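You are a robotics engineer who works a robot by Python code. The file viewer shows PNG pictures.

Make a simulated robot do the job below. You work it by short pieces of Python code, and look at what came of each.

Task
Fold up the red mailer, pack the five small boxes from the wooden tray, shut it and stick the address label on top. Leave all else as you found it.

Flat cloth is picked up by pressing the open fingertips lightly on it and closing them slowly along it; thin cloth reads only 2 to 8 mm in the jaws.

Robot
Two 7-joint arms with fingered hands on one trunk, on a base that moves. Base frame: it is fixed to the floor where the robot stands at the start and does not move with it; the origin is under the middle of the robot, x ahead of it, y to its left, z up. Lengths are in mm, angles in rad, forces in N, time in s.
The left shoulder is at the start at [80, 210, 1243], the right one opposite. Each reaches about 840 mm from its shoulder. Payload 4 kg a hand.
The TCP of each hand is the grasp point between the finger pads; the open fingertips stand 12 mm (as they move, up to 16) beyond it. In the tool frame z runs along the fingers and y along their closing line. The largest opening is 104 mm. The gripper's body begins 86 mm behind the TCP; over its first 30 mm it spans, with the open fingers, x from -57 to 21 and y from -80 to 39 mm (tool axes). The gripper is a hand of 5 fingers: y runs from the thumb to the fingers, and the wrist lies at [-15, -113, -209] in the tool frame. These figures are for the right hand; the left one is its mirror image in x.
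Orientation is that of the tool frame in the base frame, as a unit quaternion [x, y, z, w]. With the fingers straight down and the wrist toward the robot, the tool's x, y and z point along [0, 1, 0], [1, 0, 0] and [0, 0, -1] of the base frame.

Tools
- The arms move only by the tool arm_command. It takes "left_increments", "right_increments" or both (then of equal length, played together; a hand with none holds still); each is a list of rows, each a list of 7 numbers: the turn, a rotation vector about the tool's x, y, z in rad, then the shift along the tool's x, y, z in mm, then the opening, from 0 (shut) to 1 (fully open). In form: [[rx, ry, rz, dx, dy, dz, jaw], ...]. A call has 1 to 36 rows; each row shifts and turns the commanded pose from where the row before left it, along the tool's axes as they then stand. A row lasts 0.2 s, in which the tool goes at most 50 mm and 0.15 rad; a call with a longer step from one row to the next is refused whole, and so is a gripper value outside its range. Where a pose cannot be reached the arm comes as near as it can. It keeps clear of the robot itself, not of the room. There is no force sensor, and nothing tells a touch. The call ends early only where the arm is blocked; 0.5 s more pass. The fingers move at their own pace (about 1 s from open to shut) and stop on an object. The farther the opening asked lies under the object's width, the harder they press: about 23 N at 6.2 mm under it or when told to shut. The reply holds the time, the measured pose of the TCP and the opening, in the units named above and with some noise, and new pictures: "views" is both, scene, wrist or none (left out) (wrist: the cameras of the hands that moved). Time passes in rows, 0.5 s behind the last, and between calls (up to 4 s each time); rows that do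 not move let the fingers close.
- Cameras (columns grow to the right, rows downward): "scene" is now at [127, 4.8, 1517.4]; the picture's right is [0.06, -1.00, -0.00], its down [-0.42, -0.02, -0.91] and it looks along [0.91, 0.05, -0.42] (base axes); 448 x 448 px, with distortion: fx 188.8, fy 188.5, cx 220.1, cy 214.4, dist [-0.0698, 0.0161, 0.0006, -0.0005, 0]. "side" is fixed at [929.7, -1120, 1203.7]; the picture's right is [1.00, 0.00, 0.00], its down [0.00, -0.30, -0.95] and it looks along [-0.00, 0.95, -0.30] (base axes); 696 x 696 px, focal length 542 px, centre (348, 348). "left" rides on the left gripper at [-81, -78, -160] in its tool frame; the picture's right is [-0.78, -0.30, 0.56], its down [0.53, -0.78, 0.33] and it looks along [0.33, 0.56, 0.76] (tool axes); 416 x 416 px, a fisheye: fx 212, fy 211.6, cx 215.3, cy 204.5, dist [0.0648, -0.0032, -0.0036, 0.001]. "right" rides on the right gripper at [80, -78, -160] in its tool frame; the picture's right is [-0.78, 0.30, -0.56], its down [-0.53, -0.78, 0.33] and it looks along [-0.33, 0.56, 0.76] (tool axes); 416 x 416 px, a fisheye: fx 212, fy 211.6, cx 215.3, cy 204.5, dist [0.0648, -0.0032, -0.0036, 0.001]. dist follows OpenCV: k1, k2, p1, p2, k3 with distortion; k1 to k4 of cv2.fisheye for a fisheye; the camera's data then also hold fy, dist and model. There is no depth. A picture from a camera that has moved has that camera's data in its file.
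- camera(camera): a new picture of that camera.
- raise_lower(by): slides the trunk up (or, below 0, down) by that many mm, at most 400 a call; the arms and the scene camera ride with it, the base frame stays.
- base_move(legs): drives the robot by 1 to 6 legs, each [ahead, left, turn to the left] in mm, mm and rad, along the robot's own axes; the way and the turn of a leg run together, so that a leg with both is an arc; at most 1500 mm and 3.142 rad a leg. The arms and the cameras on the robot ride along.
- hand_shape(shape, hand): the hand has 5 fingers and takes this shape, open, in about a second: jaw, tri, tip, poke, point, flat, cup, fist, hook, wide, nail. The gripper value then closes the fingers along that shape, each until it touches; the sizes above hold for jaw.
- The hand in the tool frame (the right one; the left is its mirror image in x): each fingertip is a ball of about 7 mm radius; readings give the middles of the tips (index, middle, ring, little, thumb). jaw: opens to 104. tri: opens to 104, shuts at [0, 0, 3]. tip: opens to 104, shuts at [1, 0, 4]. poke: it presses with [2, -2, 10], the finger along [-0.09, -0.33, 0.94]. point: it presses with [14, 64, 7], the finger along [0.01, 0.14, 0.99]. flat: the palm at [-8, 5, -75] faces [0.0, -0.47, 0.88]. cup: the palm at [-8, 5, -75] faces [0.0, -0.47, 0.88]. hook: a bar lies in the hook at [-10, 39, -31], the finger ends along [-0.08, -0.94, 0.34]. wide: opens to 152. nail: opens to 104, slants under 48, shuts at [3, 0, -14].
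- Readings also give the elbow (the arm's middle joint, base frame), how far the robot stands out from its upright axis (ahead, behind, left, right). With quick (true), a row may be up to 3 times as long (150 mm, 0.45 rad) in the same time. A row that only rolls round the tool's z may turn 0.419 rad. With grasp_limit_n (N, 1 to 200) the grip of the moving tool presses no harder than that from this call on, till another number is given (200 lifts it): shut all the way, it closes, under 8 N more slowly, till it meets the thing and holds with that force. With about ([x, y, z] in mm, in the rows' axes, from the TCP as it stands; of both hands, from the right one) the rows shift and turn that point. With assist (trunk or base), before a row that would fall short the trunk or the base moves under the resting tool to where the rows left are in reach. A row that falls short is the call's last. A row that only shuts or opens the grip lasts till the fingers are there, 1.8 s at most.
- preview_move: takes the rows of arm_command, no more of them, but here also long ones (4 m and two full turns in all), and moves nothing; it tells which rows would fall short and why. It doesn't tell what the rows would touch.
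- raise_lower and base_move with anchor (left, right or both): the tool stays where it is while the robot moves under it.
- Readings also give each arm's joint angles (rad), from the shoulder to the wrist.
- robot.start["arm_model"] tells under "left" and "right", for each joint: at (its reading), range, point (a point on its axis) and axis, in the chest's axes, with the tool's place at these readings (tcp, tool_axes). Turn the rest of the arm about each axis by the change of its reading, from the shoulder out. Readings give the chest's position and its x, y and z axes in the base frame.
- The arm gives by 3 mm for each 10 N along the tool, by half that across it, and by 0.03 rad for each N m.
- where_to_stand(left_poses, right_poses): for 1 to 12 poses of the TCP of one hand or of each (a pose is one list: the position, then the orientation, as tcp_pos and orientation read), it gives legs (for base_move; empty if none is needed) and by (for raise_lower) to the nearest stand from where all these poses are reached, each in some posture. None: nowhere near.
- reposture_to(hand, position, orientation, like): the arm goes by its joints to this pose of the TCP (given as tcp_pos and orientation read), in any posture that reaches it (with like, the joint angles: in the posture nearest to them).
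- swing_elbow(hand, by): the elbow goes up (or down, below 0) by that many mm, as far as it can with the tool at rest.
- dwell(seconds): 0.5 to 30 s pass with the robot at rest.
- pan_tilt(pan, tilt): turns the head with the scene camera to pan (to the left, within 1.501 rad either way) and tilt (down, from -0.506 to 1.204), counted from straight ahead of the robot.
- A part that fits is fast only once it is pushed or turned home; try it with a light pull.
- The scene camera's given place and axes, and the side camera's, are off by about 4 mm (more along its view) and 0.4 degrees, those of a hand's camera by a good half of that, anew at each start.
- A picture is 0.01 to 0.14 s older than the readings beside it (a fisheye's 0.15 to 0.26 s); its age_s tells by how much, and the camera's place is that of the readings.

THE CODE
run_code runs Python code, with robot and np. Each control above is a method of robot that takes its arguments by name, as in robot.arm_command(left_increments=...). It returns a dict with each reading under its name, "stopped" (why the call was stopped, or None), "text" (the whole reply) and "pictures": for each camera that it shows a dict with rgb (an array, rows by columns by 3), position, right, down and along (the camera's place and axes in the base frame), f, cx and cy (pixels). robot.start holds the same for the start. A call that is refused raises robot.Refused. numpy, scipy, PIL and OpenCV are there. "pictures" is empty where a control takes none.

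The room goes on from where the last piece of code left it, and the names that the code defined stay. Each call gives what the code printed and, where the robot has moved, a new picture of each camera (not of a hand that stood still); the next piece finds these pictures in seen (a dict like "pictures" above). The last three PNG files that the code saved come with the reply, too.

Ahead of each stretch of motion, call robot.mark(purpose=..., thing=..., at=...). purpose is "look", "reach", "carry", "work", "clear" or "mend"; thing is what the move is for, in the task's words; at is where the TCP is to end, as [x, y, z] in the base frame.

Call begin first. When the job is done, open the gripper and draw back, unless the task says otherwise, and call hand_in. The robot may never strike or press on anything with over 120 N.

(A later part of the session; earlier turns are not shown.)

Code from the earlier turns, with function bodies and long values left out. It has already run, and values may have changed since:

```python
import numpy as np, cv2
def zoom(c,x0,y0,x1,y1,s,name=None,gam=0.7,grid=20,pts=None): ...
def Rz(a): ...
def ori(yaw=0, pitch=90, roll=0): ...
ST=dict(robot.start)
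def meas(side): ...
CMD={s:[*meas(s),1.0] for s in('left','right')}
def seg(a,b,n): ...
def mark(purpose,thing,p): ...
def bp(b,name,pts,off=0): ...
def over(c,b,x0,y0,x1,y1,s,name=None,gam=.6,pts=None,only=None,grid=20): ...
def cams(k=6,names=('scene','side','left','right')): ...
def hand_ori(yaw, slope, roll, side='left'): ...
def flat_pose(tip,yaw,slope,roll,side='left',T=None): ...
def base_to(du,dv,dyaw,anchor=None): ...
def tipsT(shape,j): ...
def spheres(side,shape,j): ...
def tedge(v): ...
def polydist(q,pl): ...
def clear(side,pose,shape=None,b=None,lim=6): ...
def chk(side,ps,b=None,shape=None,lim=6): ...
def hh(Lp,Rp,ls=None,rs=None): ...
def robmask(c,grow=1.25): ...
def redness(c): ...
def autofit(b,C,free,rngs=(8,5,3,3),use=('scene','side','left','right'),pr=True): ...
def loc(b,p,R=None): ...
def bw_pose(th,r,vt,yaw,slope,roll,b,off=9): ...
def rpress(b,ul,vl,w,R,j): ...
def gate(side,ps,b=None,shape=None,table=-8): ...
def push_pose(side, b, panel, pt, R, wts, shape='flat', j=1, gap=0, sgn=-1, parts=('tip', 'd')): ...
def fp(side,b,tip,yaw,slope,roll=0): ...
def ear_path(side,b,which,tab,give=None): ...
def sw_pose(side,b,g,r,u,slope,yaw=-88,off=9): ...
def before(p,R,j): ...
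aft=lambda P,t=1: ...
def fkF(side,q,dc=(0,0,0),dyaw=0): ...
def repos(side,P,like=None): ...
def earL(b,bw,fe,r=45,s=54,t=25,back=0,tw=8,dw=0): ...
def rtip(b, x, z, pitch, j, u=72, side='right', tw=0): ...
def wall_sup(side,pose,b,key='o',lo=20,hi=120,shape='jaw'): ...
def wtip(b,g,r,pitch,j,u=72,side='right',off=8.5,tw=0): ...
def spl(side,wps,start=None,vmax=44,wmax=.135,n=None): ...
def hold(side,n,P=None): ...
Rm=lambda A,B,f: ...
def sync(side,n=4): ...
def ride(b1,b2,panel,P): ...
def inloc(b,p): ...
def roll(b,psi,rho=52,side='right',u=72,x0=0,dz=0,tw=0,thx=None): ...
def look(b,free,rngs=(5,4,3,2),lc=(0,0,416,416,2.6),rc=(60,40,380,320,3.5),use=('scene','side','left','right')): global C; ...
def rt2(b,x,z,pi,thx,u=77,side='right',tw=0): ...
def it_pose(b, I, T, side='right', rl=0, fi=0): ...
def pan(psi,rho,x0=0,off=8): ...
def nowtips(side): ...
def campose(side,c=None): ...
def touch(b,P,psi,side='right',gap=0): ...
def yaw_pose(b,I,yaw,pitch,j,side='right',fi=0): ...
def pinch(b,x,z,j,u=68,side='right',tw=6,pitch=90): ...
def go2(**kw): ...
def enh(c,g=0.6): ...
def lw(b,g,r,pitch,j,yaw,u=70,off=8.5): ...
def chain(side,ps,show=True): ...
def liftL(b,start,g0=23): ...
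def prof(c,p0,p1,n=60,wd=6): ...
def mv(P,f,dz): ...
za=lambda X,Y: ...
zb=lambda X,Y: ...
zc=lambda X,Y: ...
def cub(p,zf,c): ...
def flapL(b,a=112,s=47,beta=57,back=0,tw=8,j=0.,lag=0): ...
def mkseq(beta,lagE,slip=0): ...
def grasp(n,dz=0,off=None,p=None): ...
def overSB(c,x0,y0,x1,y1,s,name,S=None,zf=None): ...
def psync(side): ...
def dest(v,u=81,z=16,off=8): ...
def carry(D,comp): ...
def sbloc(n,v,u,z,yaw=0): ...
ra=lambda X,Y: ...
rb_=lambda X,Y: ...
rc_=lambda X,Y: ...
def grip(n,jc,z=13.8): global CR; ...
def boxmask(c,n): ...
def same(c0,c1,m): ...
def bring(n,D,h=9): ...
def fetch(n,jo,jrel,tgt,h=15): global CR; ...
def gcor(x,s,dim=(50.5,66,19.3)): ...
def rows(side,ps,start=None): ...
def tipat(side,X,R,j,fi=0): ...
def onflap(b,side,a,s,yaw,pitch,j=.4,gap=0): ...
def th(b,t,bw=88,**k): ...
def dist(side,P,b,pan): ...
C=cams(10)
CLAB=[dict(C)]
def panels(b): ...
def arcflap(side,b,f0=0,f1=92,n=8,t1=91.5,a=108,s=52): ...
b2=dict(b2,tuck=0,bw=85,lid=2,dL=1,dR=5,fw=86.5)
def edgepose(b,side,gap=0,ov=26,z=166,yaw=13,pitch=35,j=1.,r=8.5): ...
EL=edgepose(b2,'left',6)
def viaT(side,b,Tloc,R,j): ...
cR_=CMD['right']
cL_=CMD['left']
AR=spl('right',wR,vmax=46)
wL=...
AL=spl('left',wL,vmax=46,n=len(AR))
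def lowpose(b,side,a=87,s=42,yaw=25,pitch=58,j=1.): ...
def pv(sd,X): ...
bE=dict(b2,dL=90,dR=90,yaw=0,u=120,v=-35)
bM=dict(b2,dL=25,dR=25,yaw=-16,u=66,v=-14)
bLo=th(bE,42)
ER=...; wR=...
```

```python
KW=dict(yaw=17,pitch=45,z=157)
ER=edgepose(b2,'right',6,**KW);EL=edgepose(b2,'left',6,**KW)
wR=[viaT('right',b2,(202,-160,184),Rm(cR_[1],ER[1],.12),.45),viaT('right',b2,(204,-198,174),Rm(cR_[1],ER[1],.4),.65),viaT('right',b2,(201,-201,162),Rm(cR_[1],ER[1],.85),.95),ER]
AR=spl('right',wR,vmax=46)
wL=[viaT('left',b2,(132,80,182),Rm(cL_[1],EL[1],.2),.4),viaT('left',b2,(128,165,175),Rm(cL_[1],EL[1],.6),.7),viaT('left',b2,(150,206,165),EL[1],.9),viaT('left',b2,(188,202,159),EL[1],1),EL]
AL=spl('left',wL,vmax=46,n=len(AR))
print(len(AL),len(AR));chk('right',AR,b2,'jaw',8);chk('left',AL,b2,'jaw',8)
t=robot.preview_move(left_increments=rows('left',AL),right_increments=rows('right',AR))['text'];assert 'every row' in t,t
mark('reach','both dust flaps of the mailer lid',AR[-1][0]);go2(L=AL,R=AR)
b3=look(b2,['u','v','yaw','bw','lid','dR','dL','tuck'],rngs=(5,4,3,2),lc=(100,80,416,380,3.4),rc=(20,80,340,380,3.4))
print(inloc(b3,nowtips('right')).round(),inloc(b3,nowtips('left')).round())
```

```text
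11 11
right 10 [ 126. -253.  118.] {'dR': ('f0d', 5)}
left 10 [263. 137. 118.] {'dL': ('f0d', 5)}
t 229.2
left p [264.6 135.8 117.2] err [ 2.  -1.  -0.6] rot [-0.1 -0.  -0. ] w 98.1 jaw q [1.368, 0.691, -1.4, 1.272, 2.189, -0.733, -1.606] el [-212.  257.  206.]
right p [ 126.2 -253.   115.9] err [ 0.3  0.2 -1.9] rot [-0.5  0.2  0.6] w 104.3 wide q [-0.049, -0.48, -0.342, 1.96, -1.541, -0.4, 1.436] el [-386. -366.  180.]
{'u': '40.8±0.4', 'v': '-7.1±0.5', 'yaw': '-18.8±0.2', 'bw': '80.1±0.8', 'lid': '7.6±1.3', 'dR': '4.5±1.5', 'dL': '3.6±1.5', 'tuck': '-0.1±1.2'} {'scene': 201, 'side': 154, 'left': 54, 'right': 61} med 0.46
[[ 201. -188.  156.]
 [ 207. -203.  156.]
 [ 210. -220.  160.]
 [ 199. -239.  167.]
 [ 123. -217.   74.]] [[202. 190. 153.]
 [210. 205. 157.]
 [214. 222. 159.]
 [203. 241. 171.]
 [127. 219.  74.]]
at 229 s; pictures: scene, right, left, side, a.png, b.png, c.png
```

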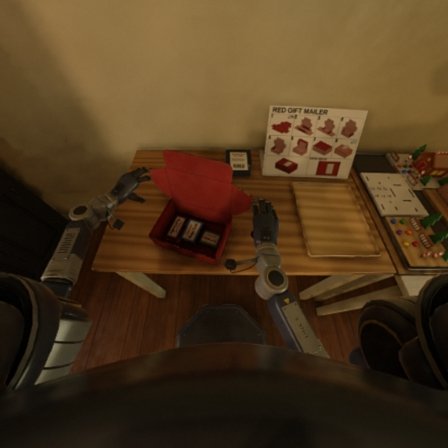

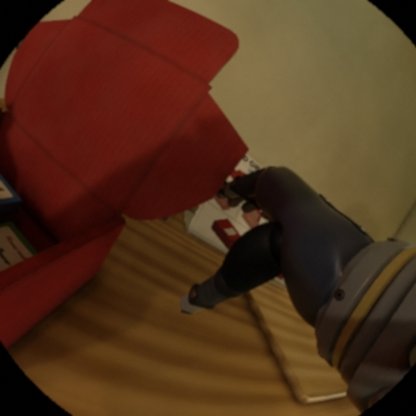

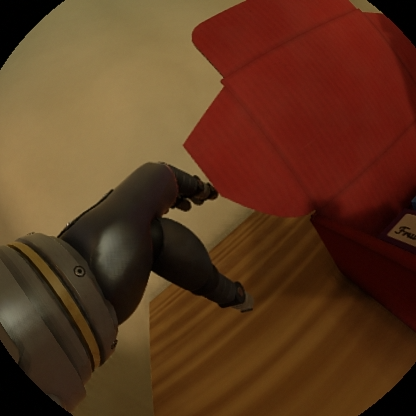

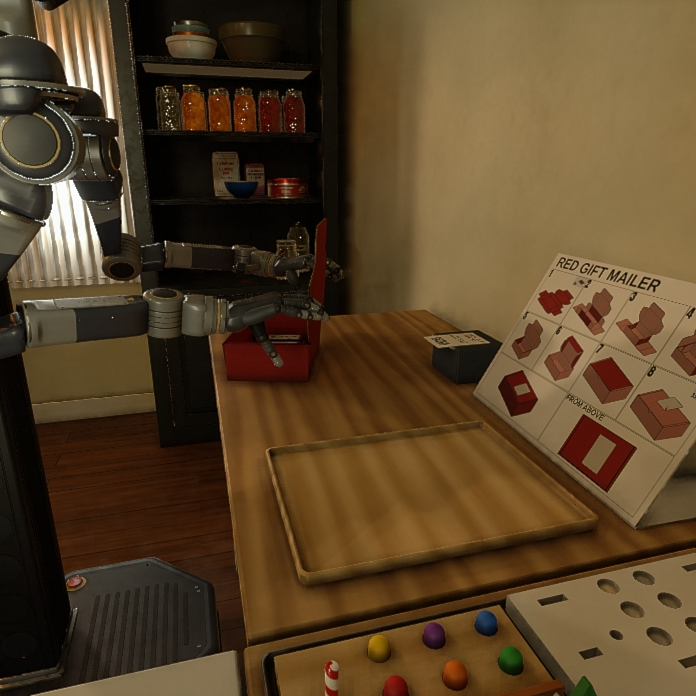

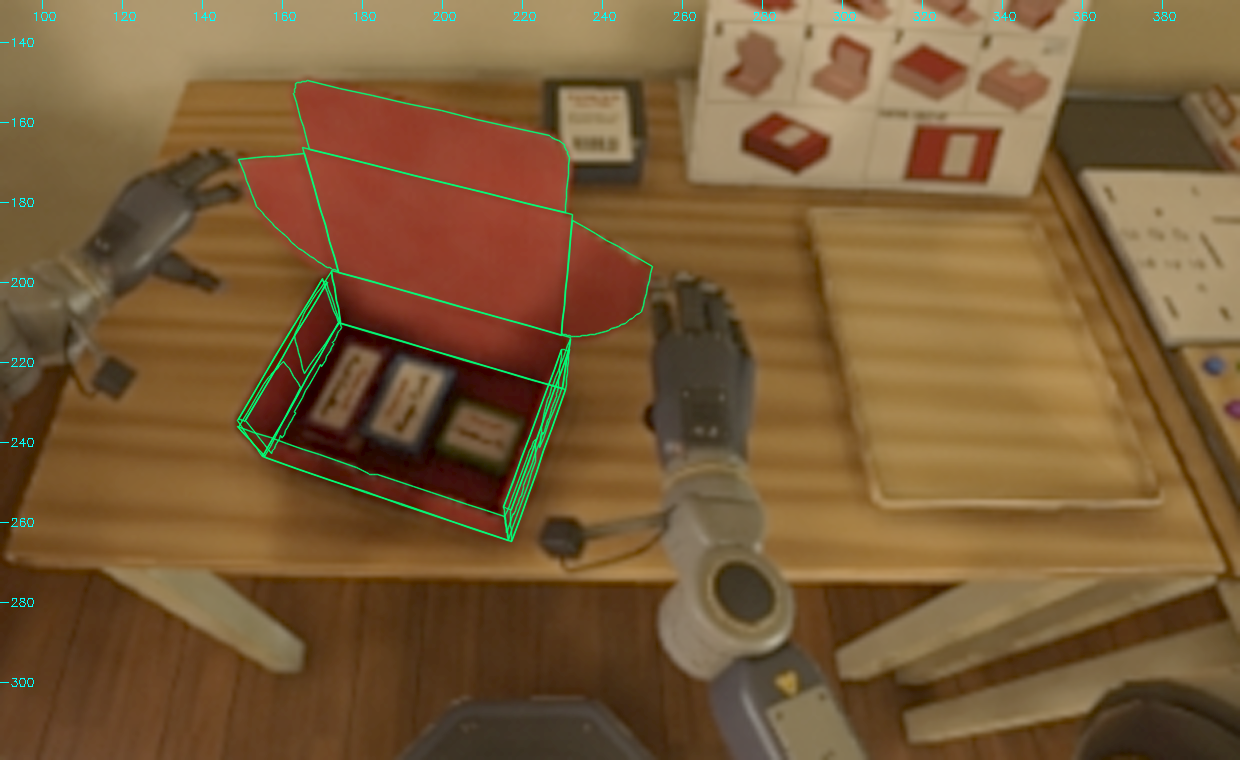

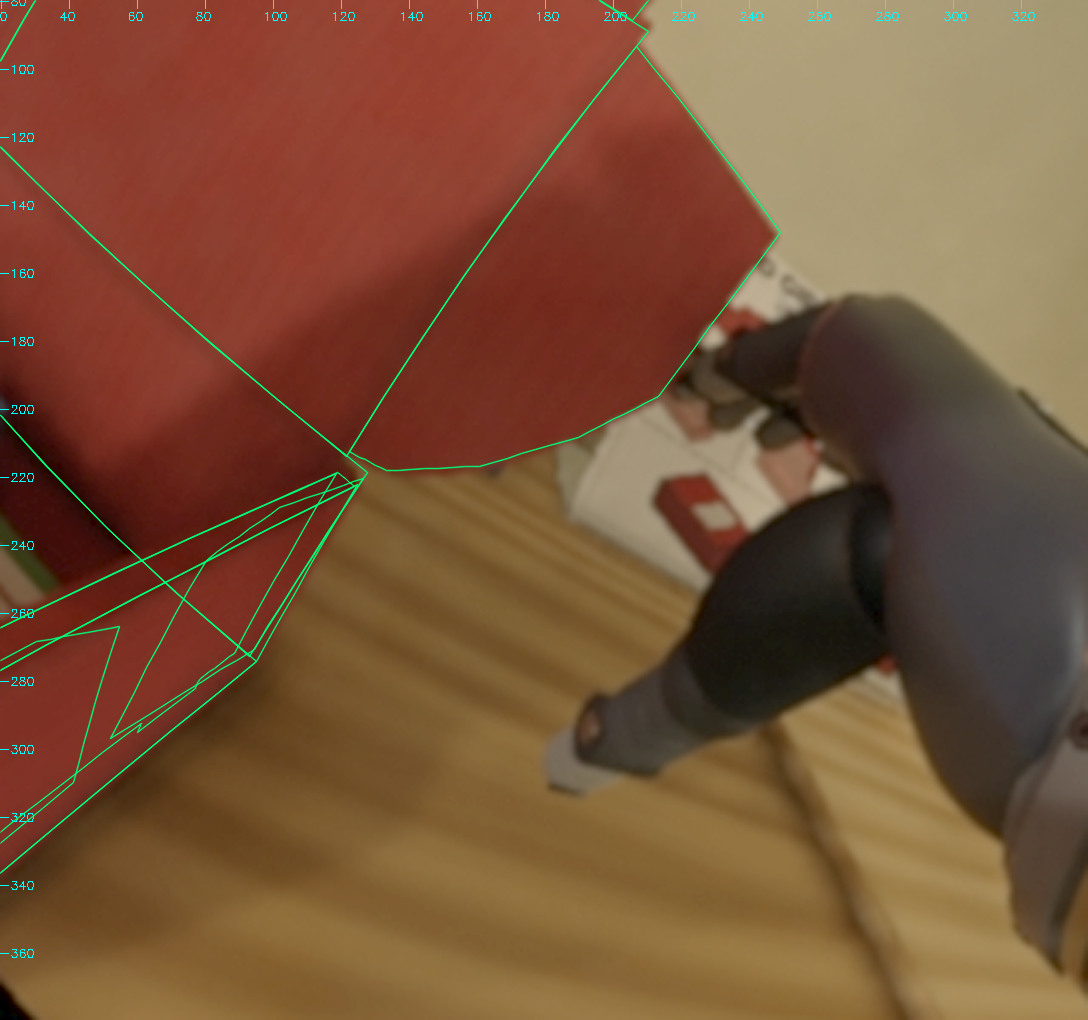

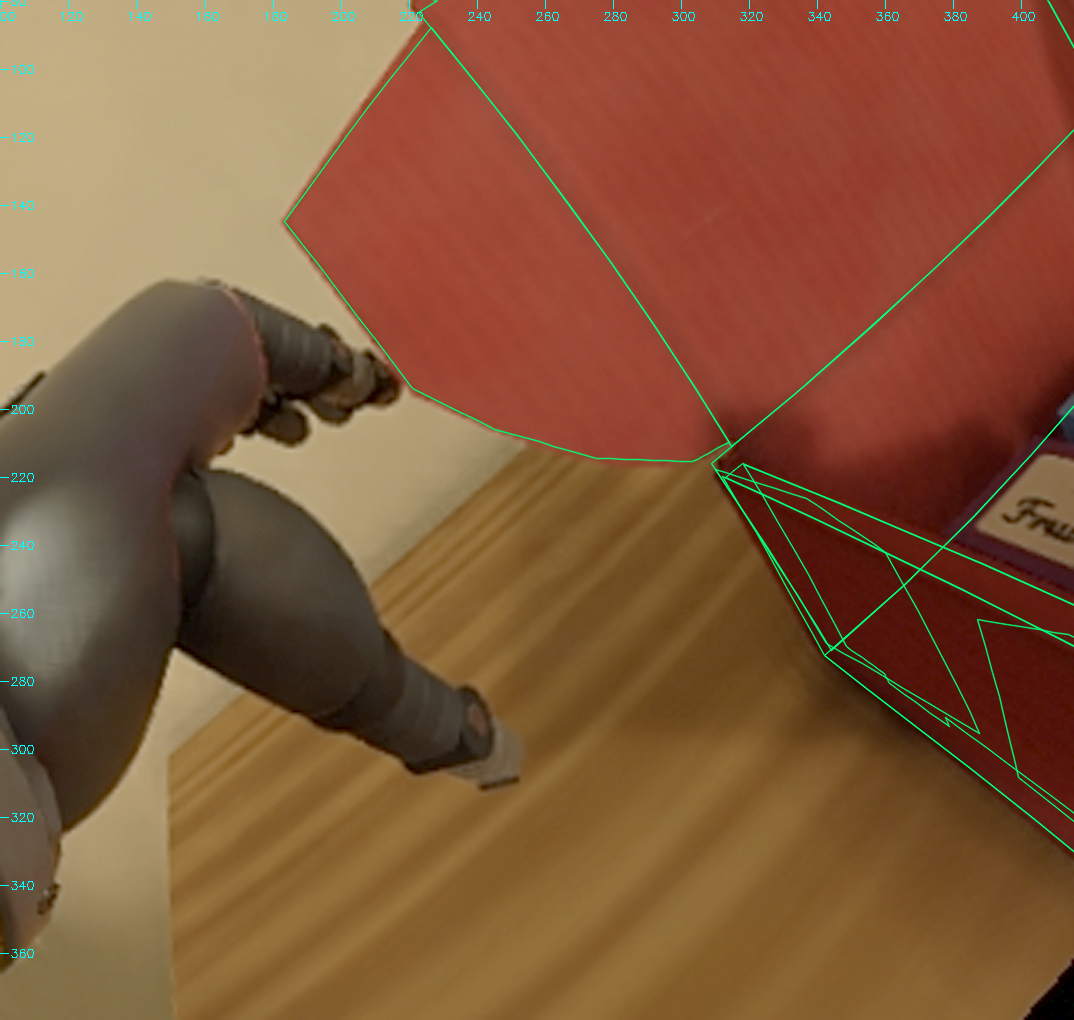

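```python
psync('left');psync('right')
Q=Rz(b3['yaw']);cL_=list(CMD['left']);cR_=list(CMD['right'])
st_=[(-1,4.5),(-3,7.5),(-5.5,10.5),(-8,14)]
AL=[(cL_[0]+Q@[a,-c*1.05,1],cL_[1],1.) for a,c in st_];AR=[(cR_[0]+Q@[a,c*.95,.5],cR_[1],1.) for a,c in st_]
mark('work','both dust flaps of the mailer lid',AR[-1][0]);go2(L=AL,R=AR)
b4=look(dict(b3,dL=22,dR=22,u=b3['u']+8,v=b3['v']-3),['u','v','yaw','bw','lid','dR','dL','tuck'],rngs=(8,5,4,3,2),lc=(100,40,416,380,3.2),rc=(20,40,340,380,3.2))
print(inloc(b4,nowtips('right')).round(),inloc(b4,nowtips('left')).round())
```

```text
t 230.5
left p [251.9 130.  117.1] err [-0.4  5.6 -1.1] rot [-0.2  0.4 -1.1] w 98.6 jaw q [1.442, 0.672, -1.461, 1.335, 2.171, -0.705, -1.585] el [-229.  256.  205.]
right p [ 124.3 -242.2  117.5] err [ 1.4 -4.4  1.1] rot [-0.4  0.3  1.4] w 104.1 wide q [-0.054, -0.466, -0.387, 1.948, -1.562, -0.461, 1.456] el [-383. -369.  181.]
{'u': '40.6±0.4', 'v': '-5.9±0.4', 'yaw': '-18.5±0.2', 'bw': '81.2±0.9', 'lid': '7.4±1.4', 'dR': '6.3±2.4', 'dL': '5.3±1.5', 'tuck': '0.7±1.2'} {'scene': 188, 'side': 151, 'left': 51, 'right': 56} med 0.42
[[ 193. -180.  157.]
 [ 199. -193.  157.]
 [ 201. -209.  160.]
 [ 190. -227.  168.]
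 [ 114. -205.   74.]] [[198. 176. 157.]
 [204. 188. 158.]
 [207. 205. 160.]
 [196. 224. 172.]
 [120. 203.  74.]]
at 231 s; pictures: scene, right, left, side, a.png, b.png, c.png
```

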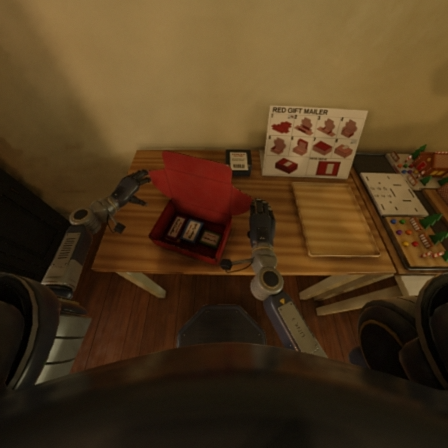

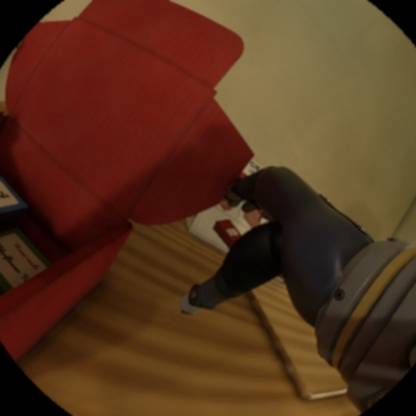

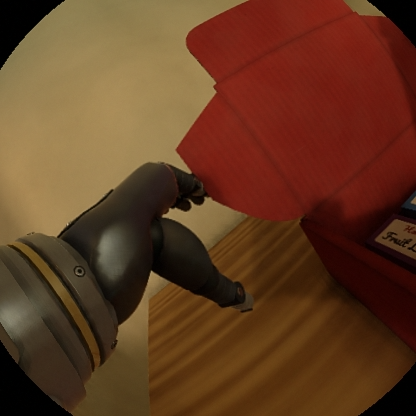

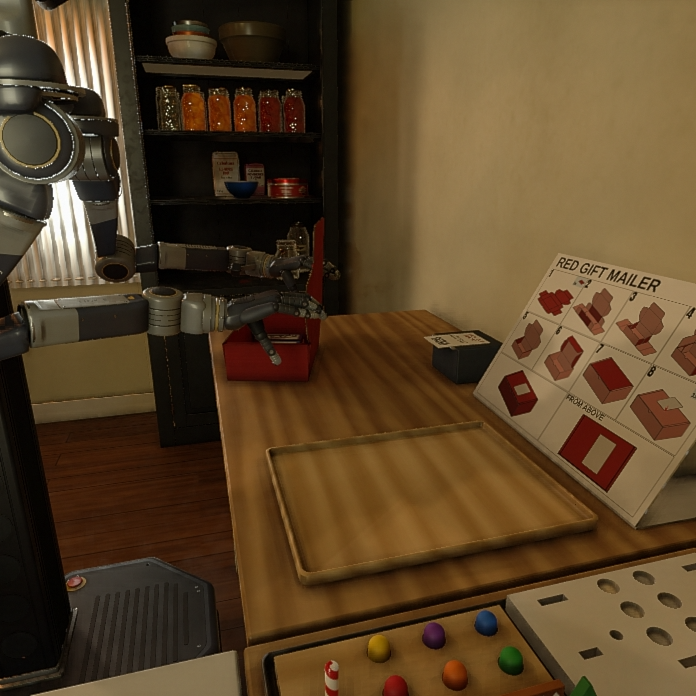

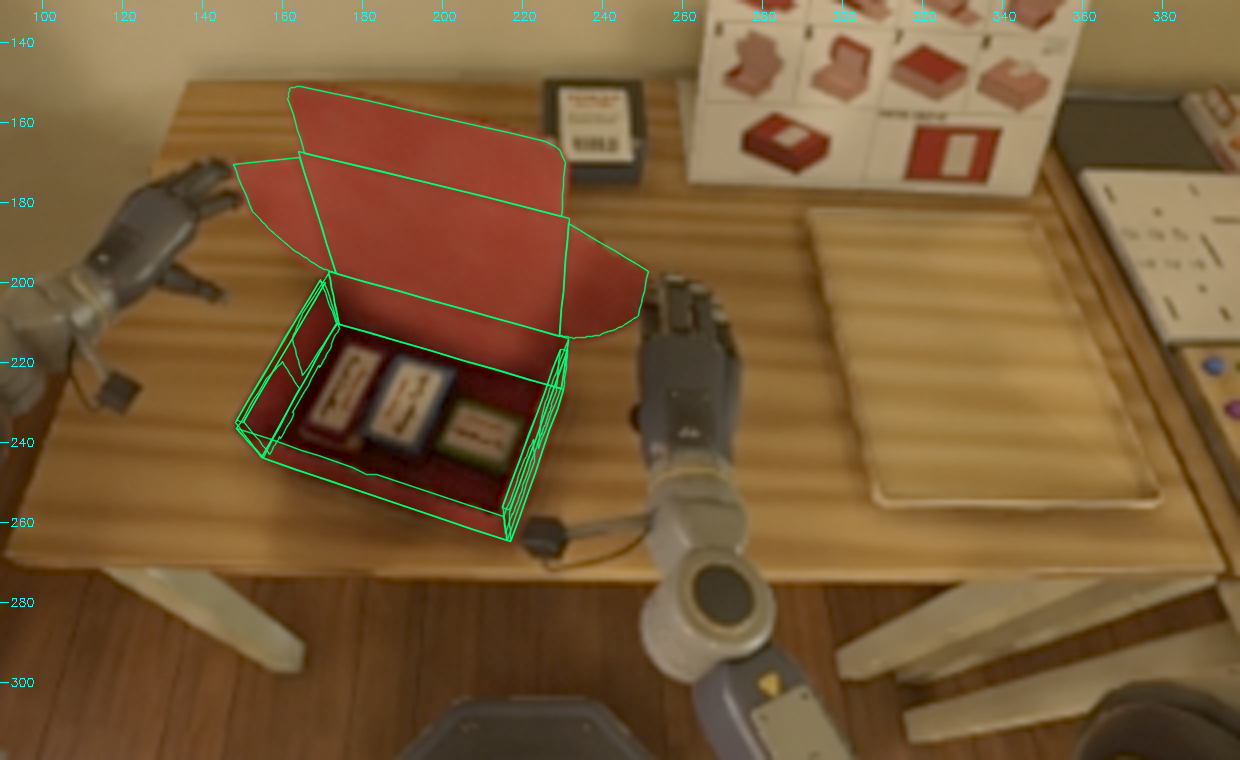

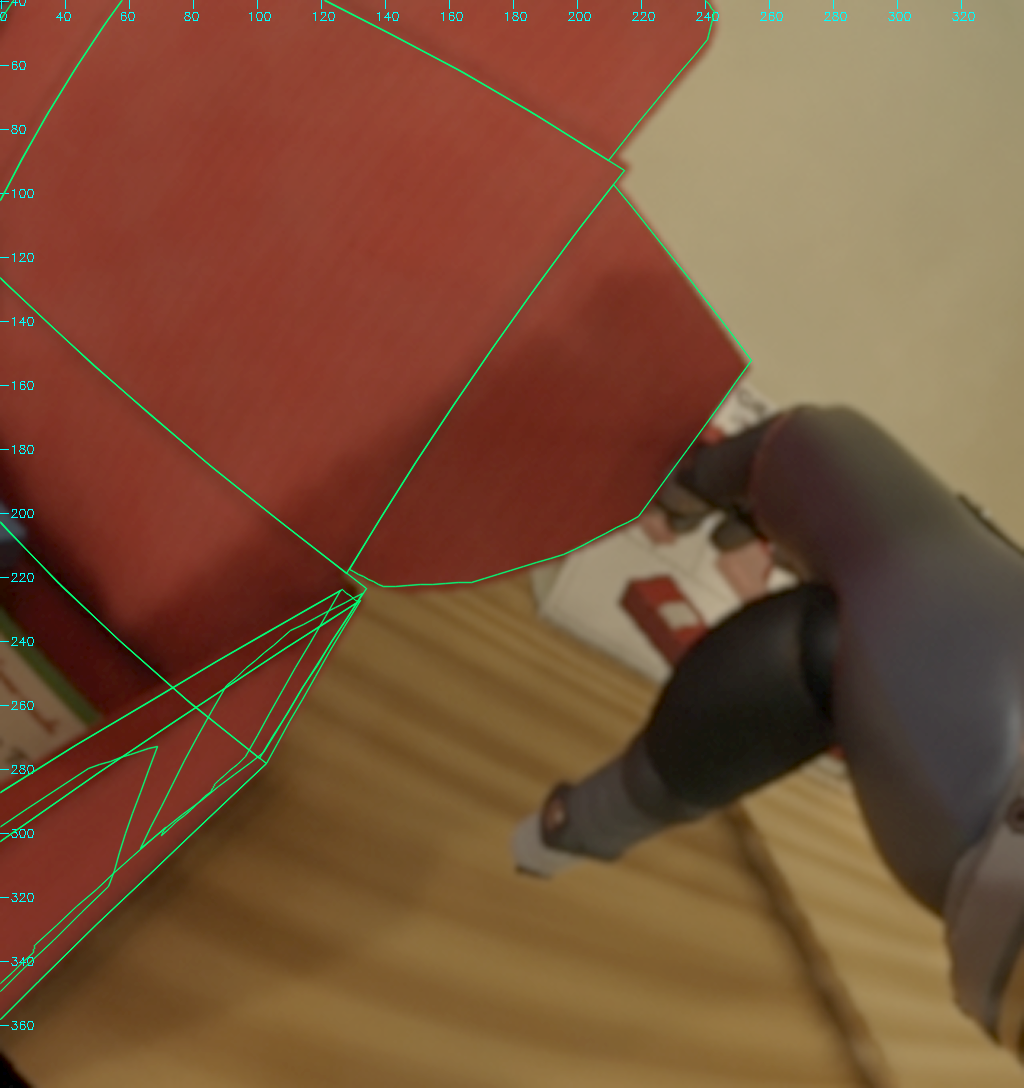

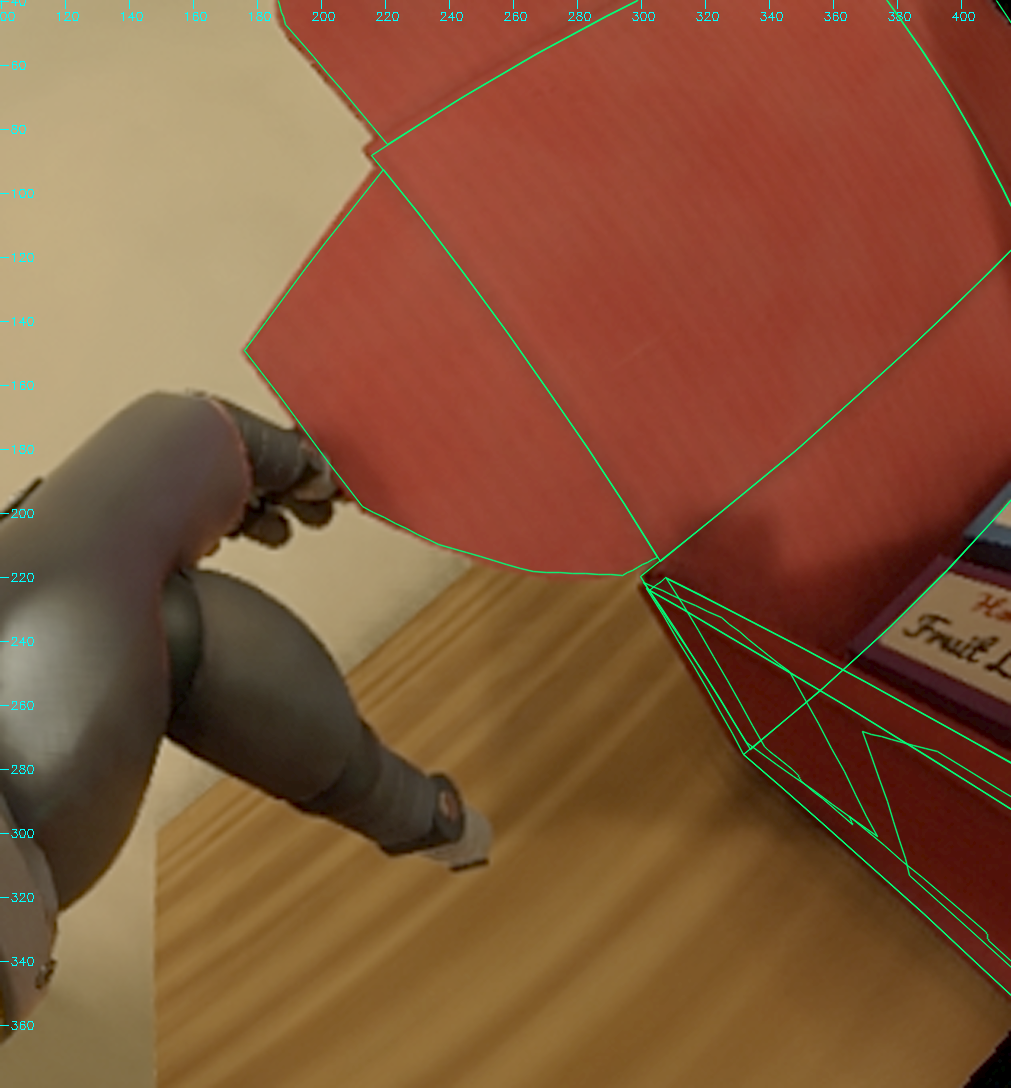

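```python
r=robot.camera(camera='side');print(r['text'][:300])
Cp=C;C=cams(10)
b4=autofit(b4,C,['u','v','yaw','bw','lid','dR','dL','tuck'],rngs=(3,2,2))
for n in('left','right'):
    print(n,np.abs(C[n]['rgb'].astype(float)-Cp[n]['rgb']).mean())
over(C['side'],b4,210,205,370,395,6,'a.png');zoom(enh(C['side'],.7),210,205,370,395,6,'b.png')
print(ST['left_fingertips'],ST['right_fingertips'])
```

```text
taken
{'u': '40.6±0.4', 'v': '-5.9±0.4', 'yaw': '-18.5±0.2', 'bw': '81.2±0.9', 'lid': '7.5±1.4', 'dR': '5.7±2.4', 'dL': '5.2±1.5', 'tuck': '0.3±1.4'} {'scene': 188, 'side': 152, 'left': 51, 'right': 56} med 0.42
left 0.5924074673323472
right 2.00230753821499
[[-3.3, 57.6, 3.6], [11.3, 59.1, 3.9], [28.1, 59.1, 1.5], [43.5, 57.0, -18.8], [-0.1, -60.5, 2.7]] [[2.7, 57.7, 3.5], [-10.8, 58.0, 4.0], [-27.9, 58.9, 0.7], [-42.9, 53.9, -17.4], [0.2, -59.4, 1.6]]
at 231 s; pictures: a.png, b.png
```

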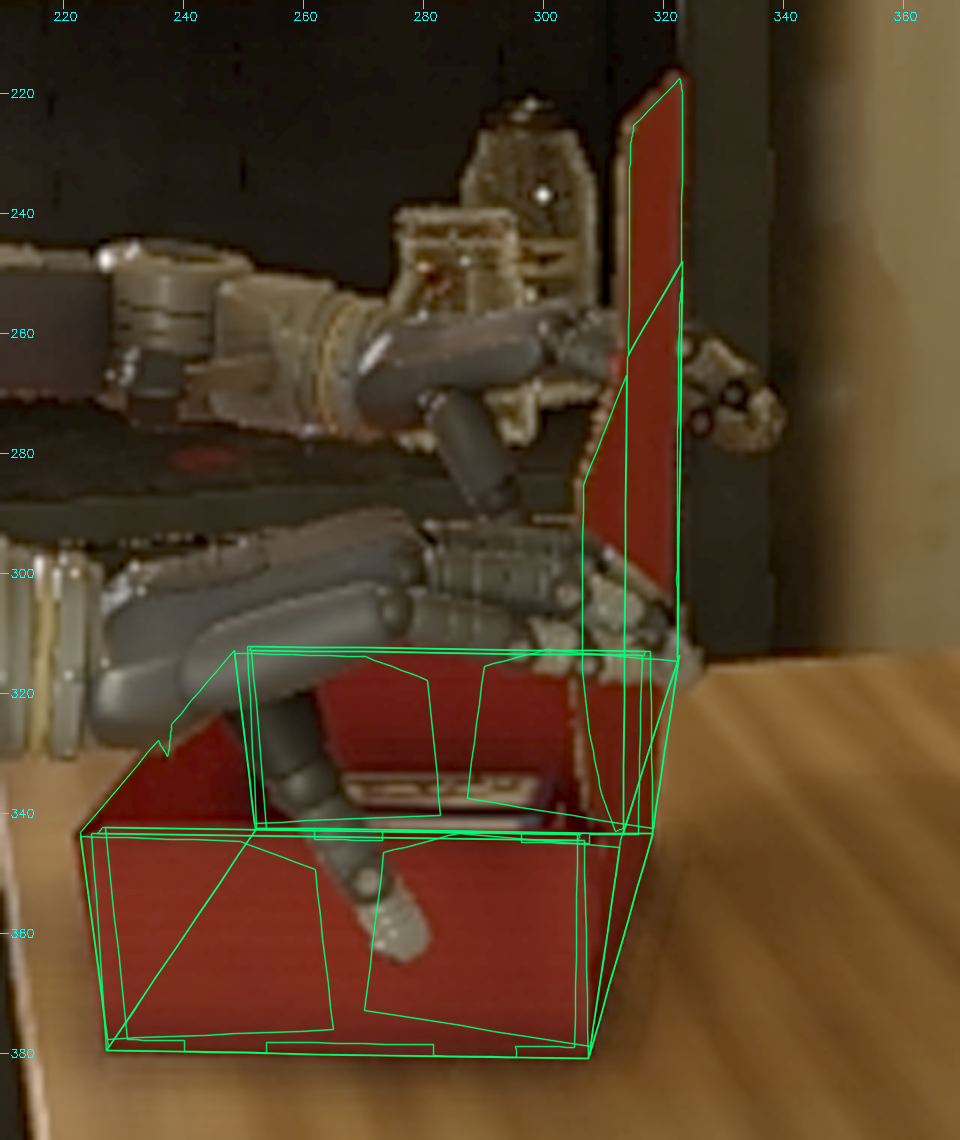

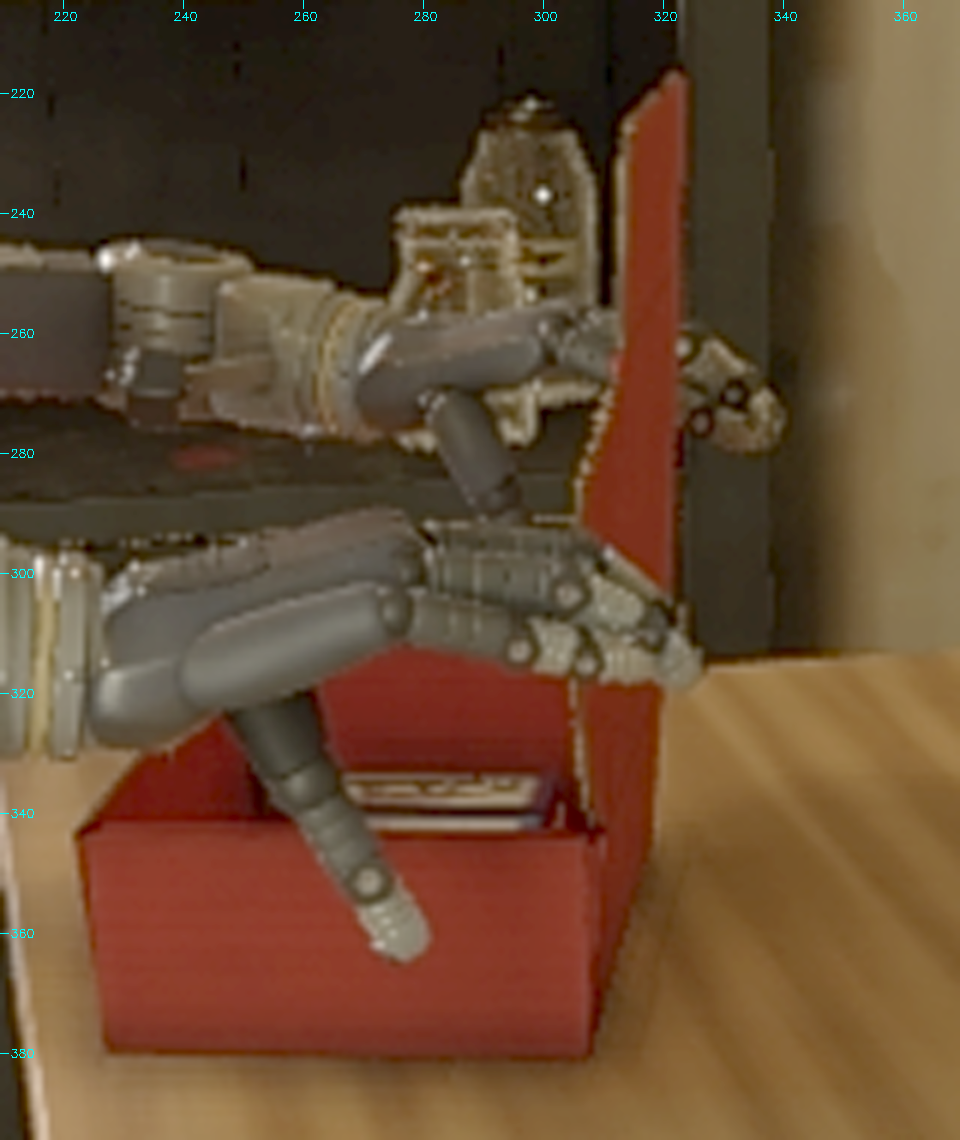

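```python
b4=dict(b4,bw=84.5,lid=3.5,dL=3.5,dR=3.5,tuck=0)
Q=Rz(b4['yaw']);cL_=list(CMD['left']);cR_=list(CMD['right'])
def thumbat(side,b,Tl,R,j): return tipat(side,loc(b,Tl),R,j,fi=4)
WL=thumbat('left',b4,(60,136.5,60),cL_[1],1.)
l0=(cL_[0]+Q@[0,10,0],cL_[1],1.)
AL=[l0]+spl('left',[(cL_[0]+Q@[-52,8,-5],None,1.),(WL[0]+Q@[0,14,0],None,1.)],start=l0,vmax=40)+[WL]
r0=(cR_[0]+Q@[1,-7,0],cR_[1],1.);r1=(cR_[0]+Q@[5,-6,-11],cR_[1],1.)
AR=[r0]+seg(r0,r1,len(AL)-1)
chk('left',AL,b4,'jaw',9);chk('right',AR,b4,'jaw',9)
t=robot.preview_move(left_increments=rows('left',AL),right_increments=rows('right',AR))['text'];print(t[:200]);assert 'every row' in t,t
mark('mend','left wall of the mailer, as a brace',WL[0]);go2(L=AL,R=AR)
b5=look(b4,['u','v','yaw','lid','dR','dL'],rngs=(4,3,2),lc=(100,40,416,380,3.2),rc=(20,40,340,380,3.2))
print(inloc(b5,nowtips('right')).round(),inloc(b5,nowtips('left')).round())
```

```text
left 0 [255. 134. 118.] {'dL': ('f0d', 0)}
left 1 [219. 148. 115.] {'dL': ('f0tip', 1)}
left 4 [174.  81. 104.] {'feL': ('thtip', 5), 'oL': ('thtip', 2), 'sL': ('thd', 3), 'iL': ('thtip', 8)}
right 0 [ 122. -245.  116.] {'dR': ('f0d', -2)}
right 1 [ 123. -245.  114.] {'dR': ('f0d', -2)}
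right 2 [ 124. -245.  111.] {'dR': ('f0d', -2)}
right 3 [ 125. -245.  108.] {'dR': ('f0d', -2)}
right 4 [ 126. -245.  105.] {'dR': ('f0d', -2)}
every row is in reach
left fingertips at the last pose, as now bent (base frame): [[827.0, 138.0, 942.0], [833.0, 151.0, 943.0], [837.0, 168.0, 945.0], [827.0, 187.0, 957.0], [749.0, 168.0, 859.0]]
ri
t 232.0
left p [173.1  87.4 105.1] err [-0.6  6.5  1.5] rot [-0.3  0.5 -1.1] w 102.9 jaw q [1.871, 0.649, -1.913, 1.613, 2.197, -0.599, -1.672] el [-304.  242.  206.]
right p [ 126.7 -248.   107.8] err [ 0.9 -2.8  2.4] rot [-0.5  0.3  1.3] w 104.6 wide q [-0.066, -0.464, -0.344, 1.916, -1.613, -0.429, 1.531] el [-382. -368.  182.]
{'u': '11.8±0.5', 'v': '-26.0±0.3', 'yaw': '-10.8±0.2', 'lid': '-0.3±0.2', 'dR': '4.3±1.6', 'dL': '-36.3±2.7'} {'scene': 197, 'side': 87, 'left': 86, 'right': 49} med 0.42
[[ 198. -183.  150.]
 [ 200. -199.  146.]
 [ 200. -216.  149.]
 [ 186. -233.  157.]
 [ 114. -200.   63.]] [[174. 114. 142.]
 [183. 127. 143.]
 [188. 143. 145.]
 [180. 163. 157.]
 [101. 152.  59.]]
at 232 s; pictures: scene, right, left, side, a.png, b.png, c.png
```

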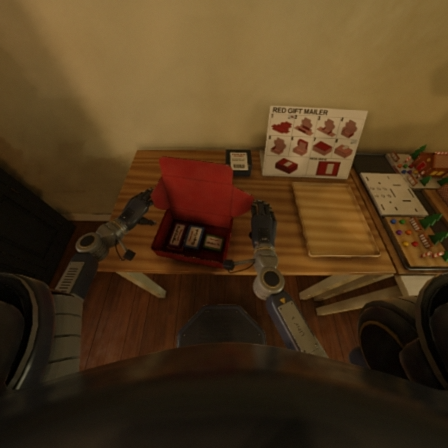

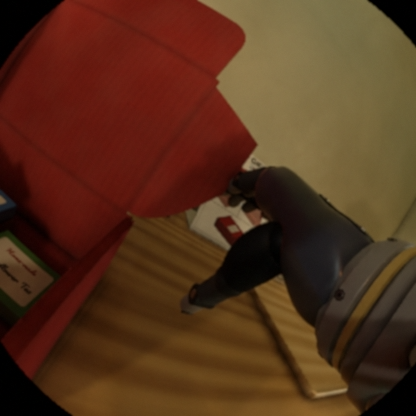

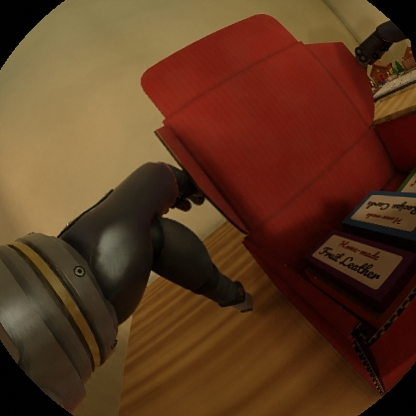

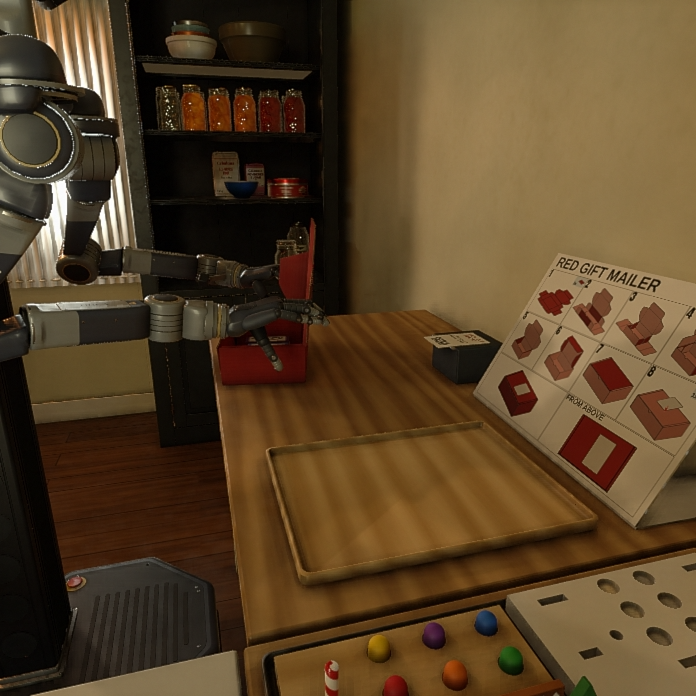

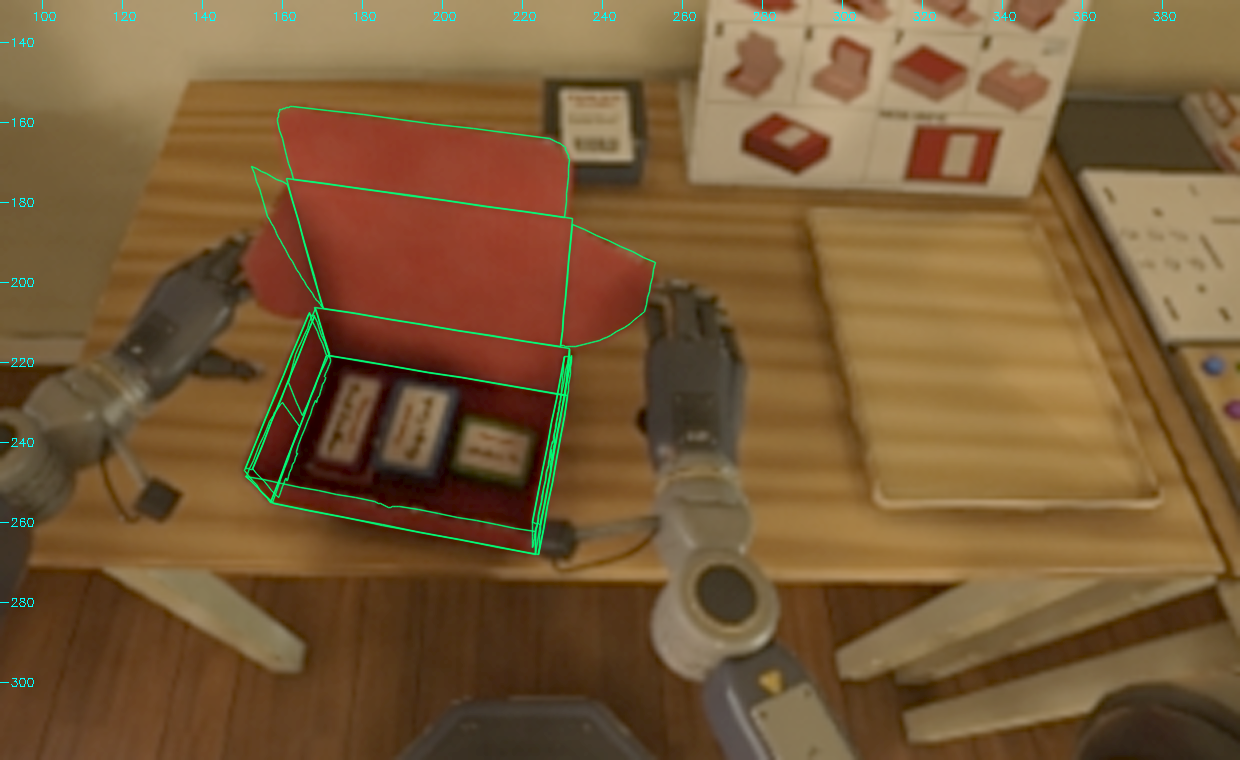

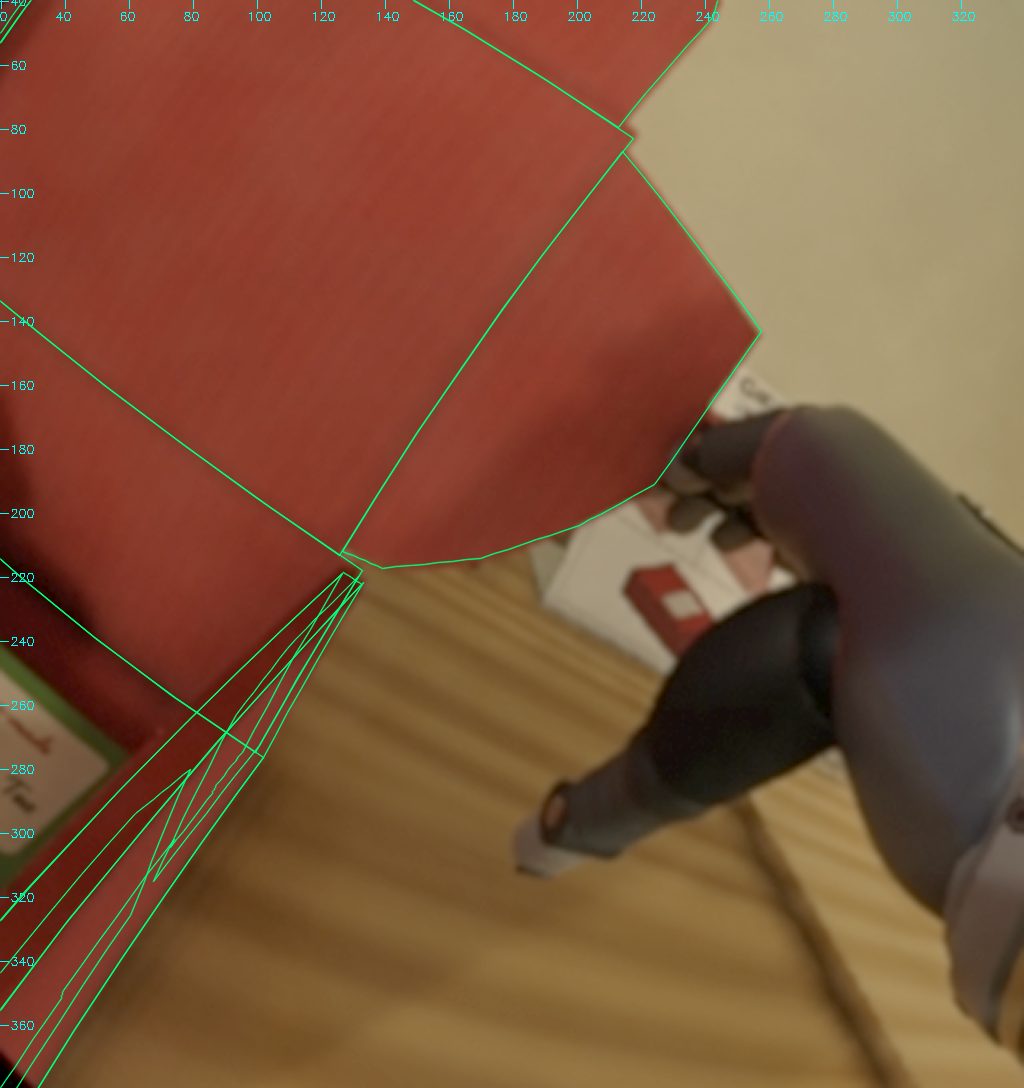

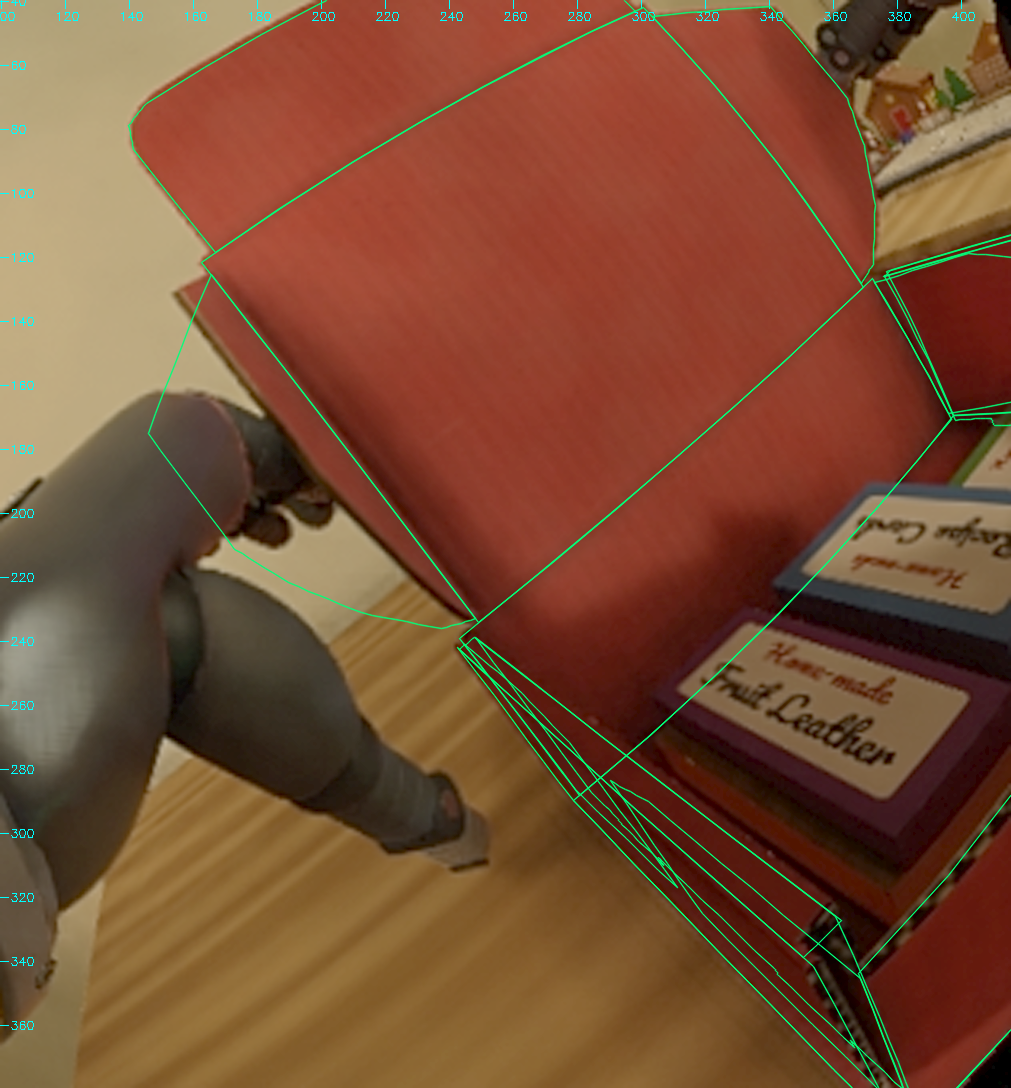

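```python
b5=look(dict(b5,dL=68),['u','v','yaw','lid','dR','dL','rol','w'],rngs=(5,4,3,2),lc=(100,0,416,416,2.7),rc=(0,0,340,416,2.7))
print(inloc(b5,nowtips('right')).round(),inloc(b5,nowtips('left')).round())
print(ST['left_fingertips'],ST['right_fingertips'])
print(dist('right',(*meas('right'),1),b5,'dR'),dist('left',(*meas('left'),1),b5,'dL'))
over(C['side'],b5,200,205,370,400,6,'a.png')
```

```text
{'u': '12.1±0.5', 'v': '-25.9±0.3', 'yaw': '-10.9±0.2', 'lid': '-0.1±0.2', 'dR': '3.9±1.5', 'dL': '75.8±1.1', 'rol': '-0.0±0.2', 'w': '-1.2±0.4'} {'scene': 203, 'side': 108, 'left': 90, 'right': 49} med 0.42
[[ 197. -184.  150.]
 [ 200. -199.  146.]
 [ 200. -216.  149.]
 [ 186. -233.  157.]
 [ 114. -200.   63.]] [[174. 114. 142.]
 [182. 127. 143.]
 [188. 143. 145.]
 [180. 163. 157.]
 [101. 152.  59.]]
[[-4.6, 56.4, 2.5], [11.3, 59.1, 3.9], [28.1, 59.1, 1.5], [43.5, 57.0, -18.8], [-0.1, -60.5, 2.7]] [[5.6, 61.7, 1.1], [-10.8, 58.0, 4.0], [-27.9, 58.9, 0.7], [-42.9, 53.9, -17.4], [0.4, -59.0, 2.1]]
(-2.2, 'f0d', array([ 326., -189.,    3.])) (-5.0, 'f0tip', array([308., 119.,  -3.]))
at 232 s; pictures: scene, side, b.png, c.png, a.png
```

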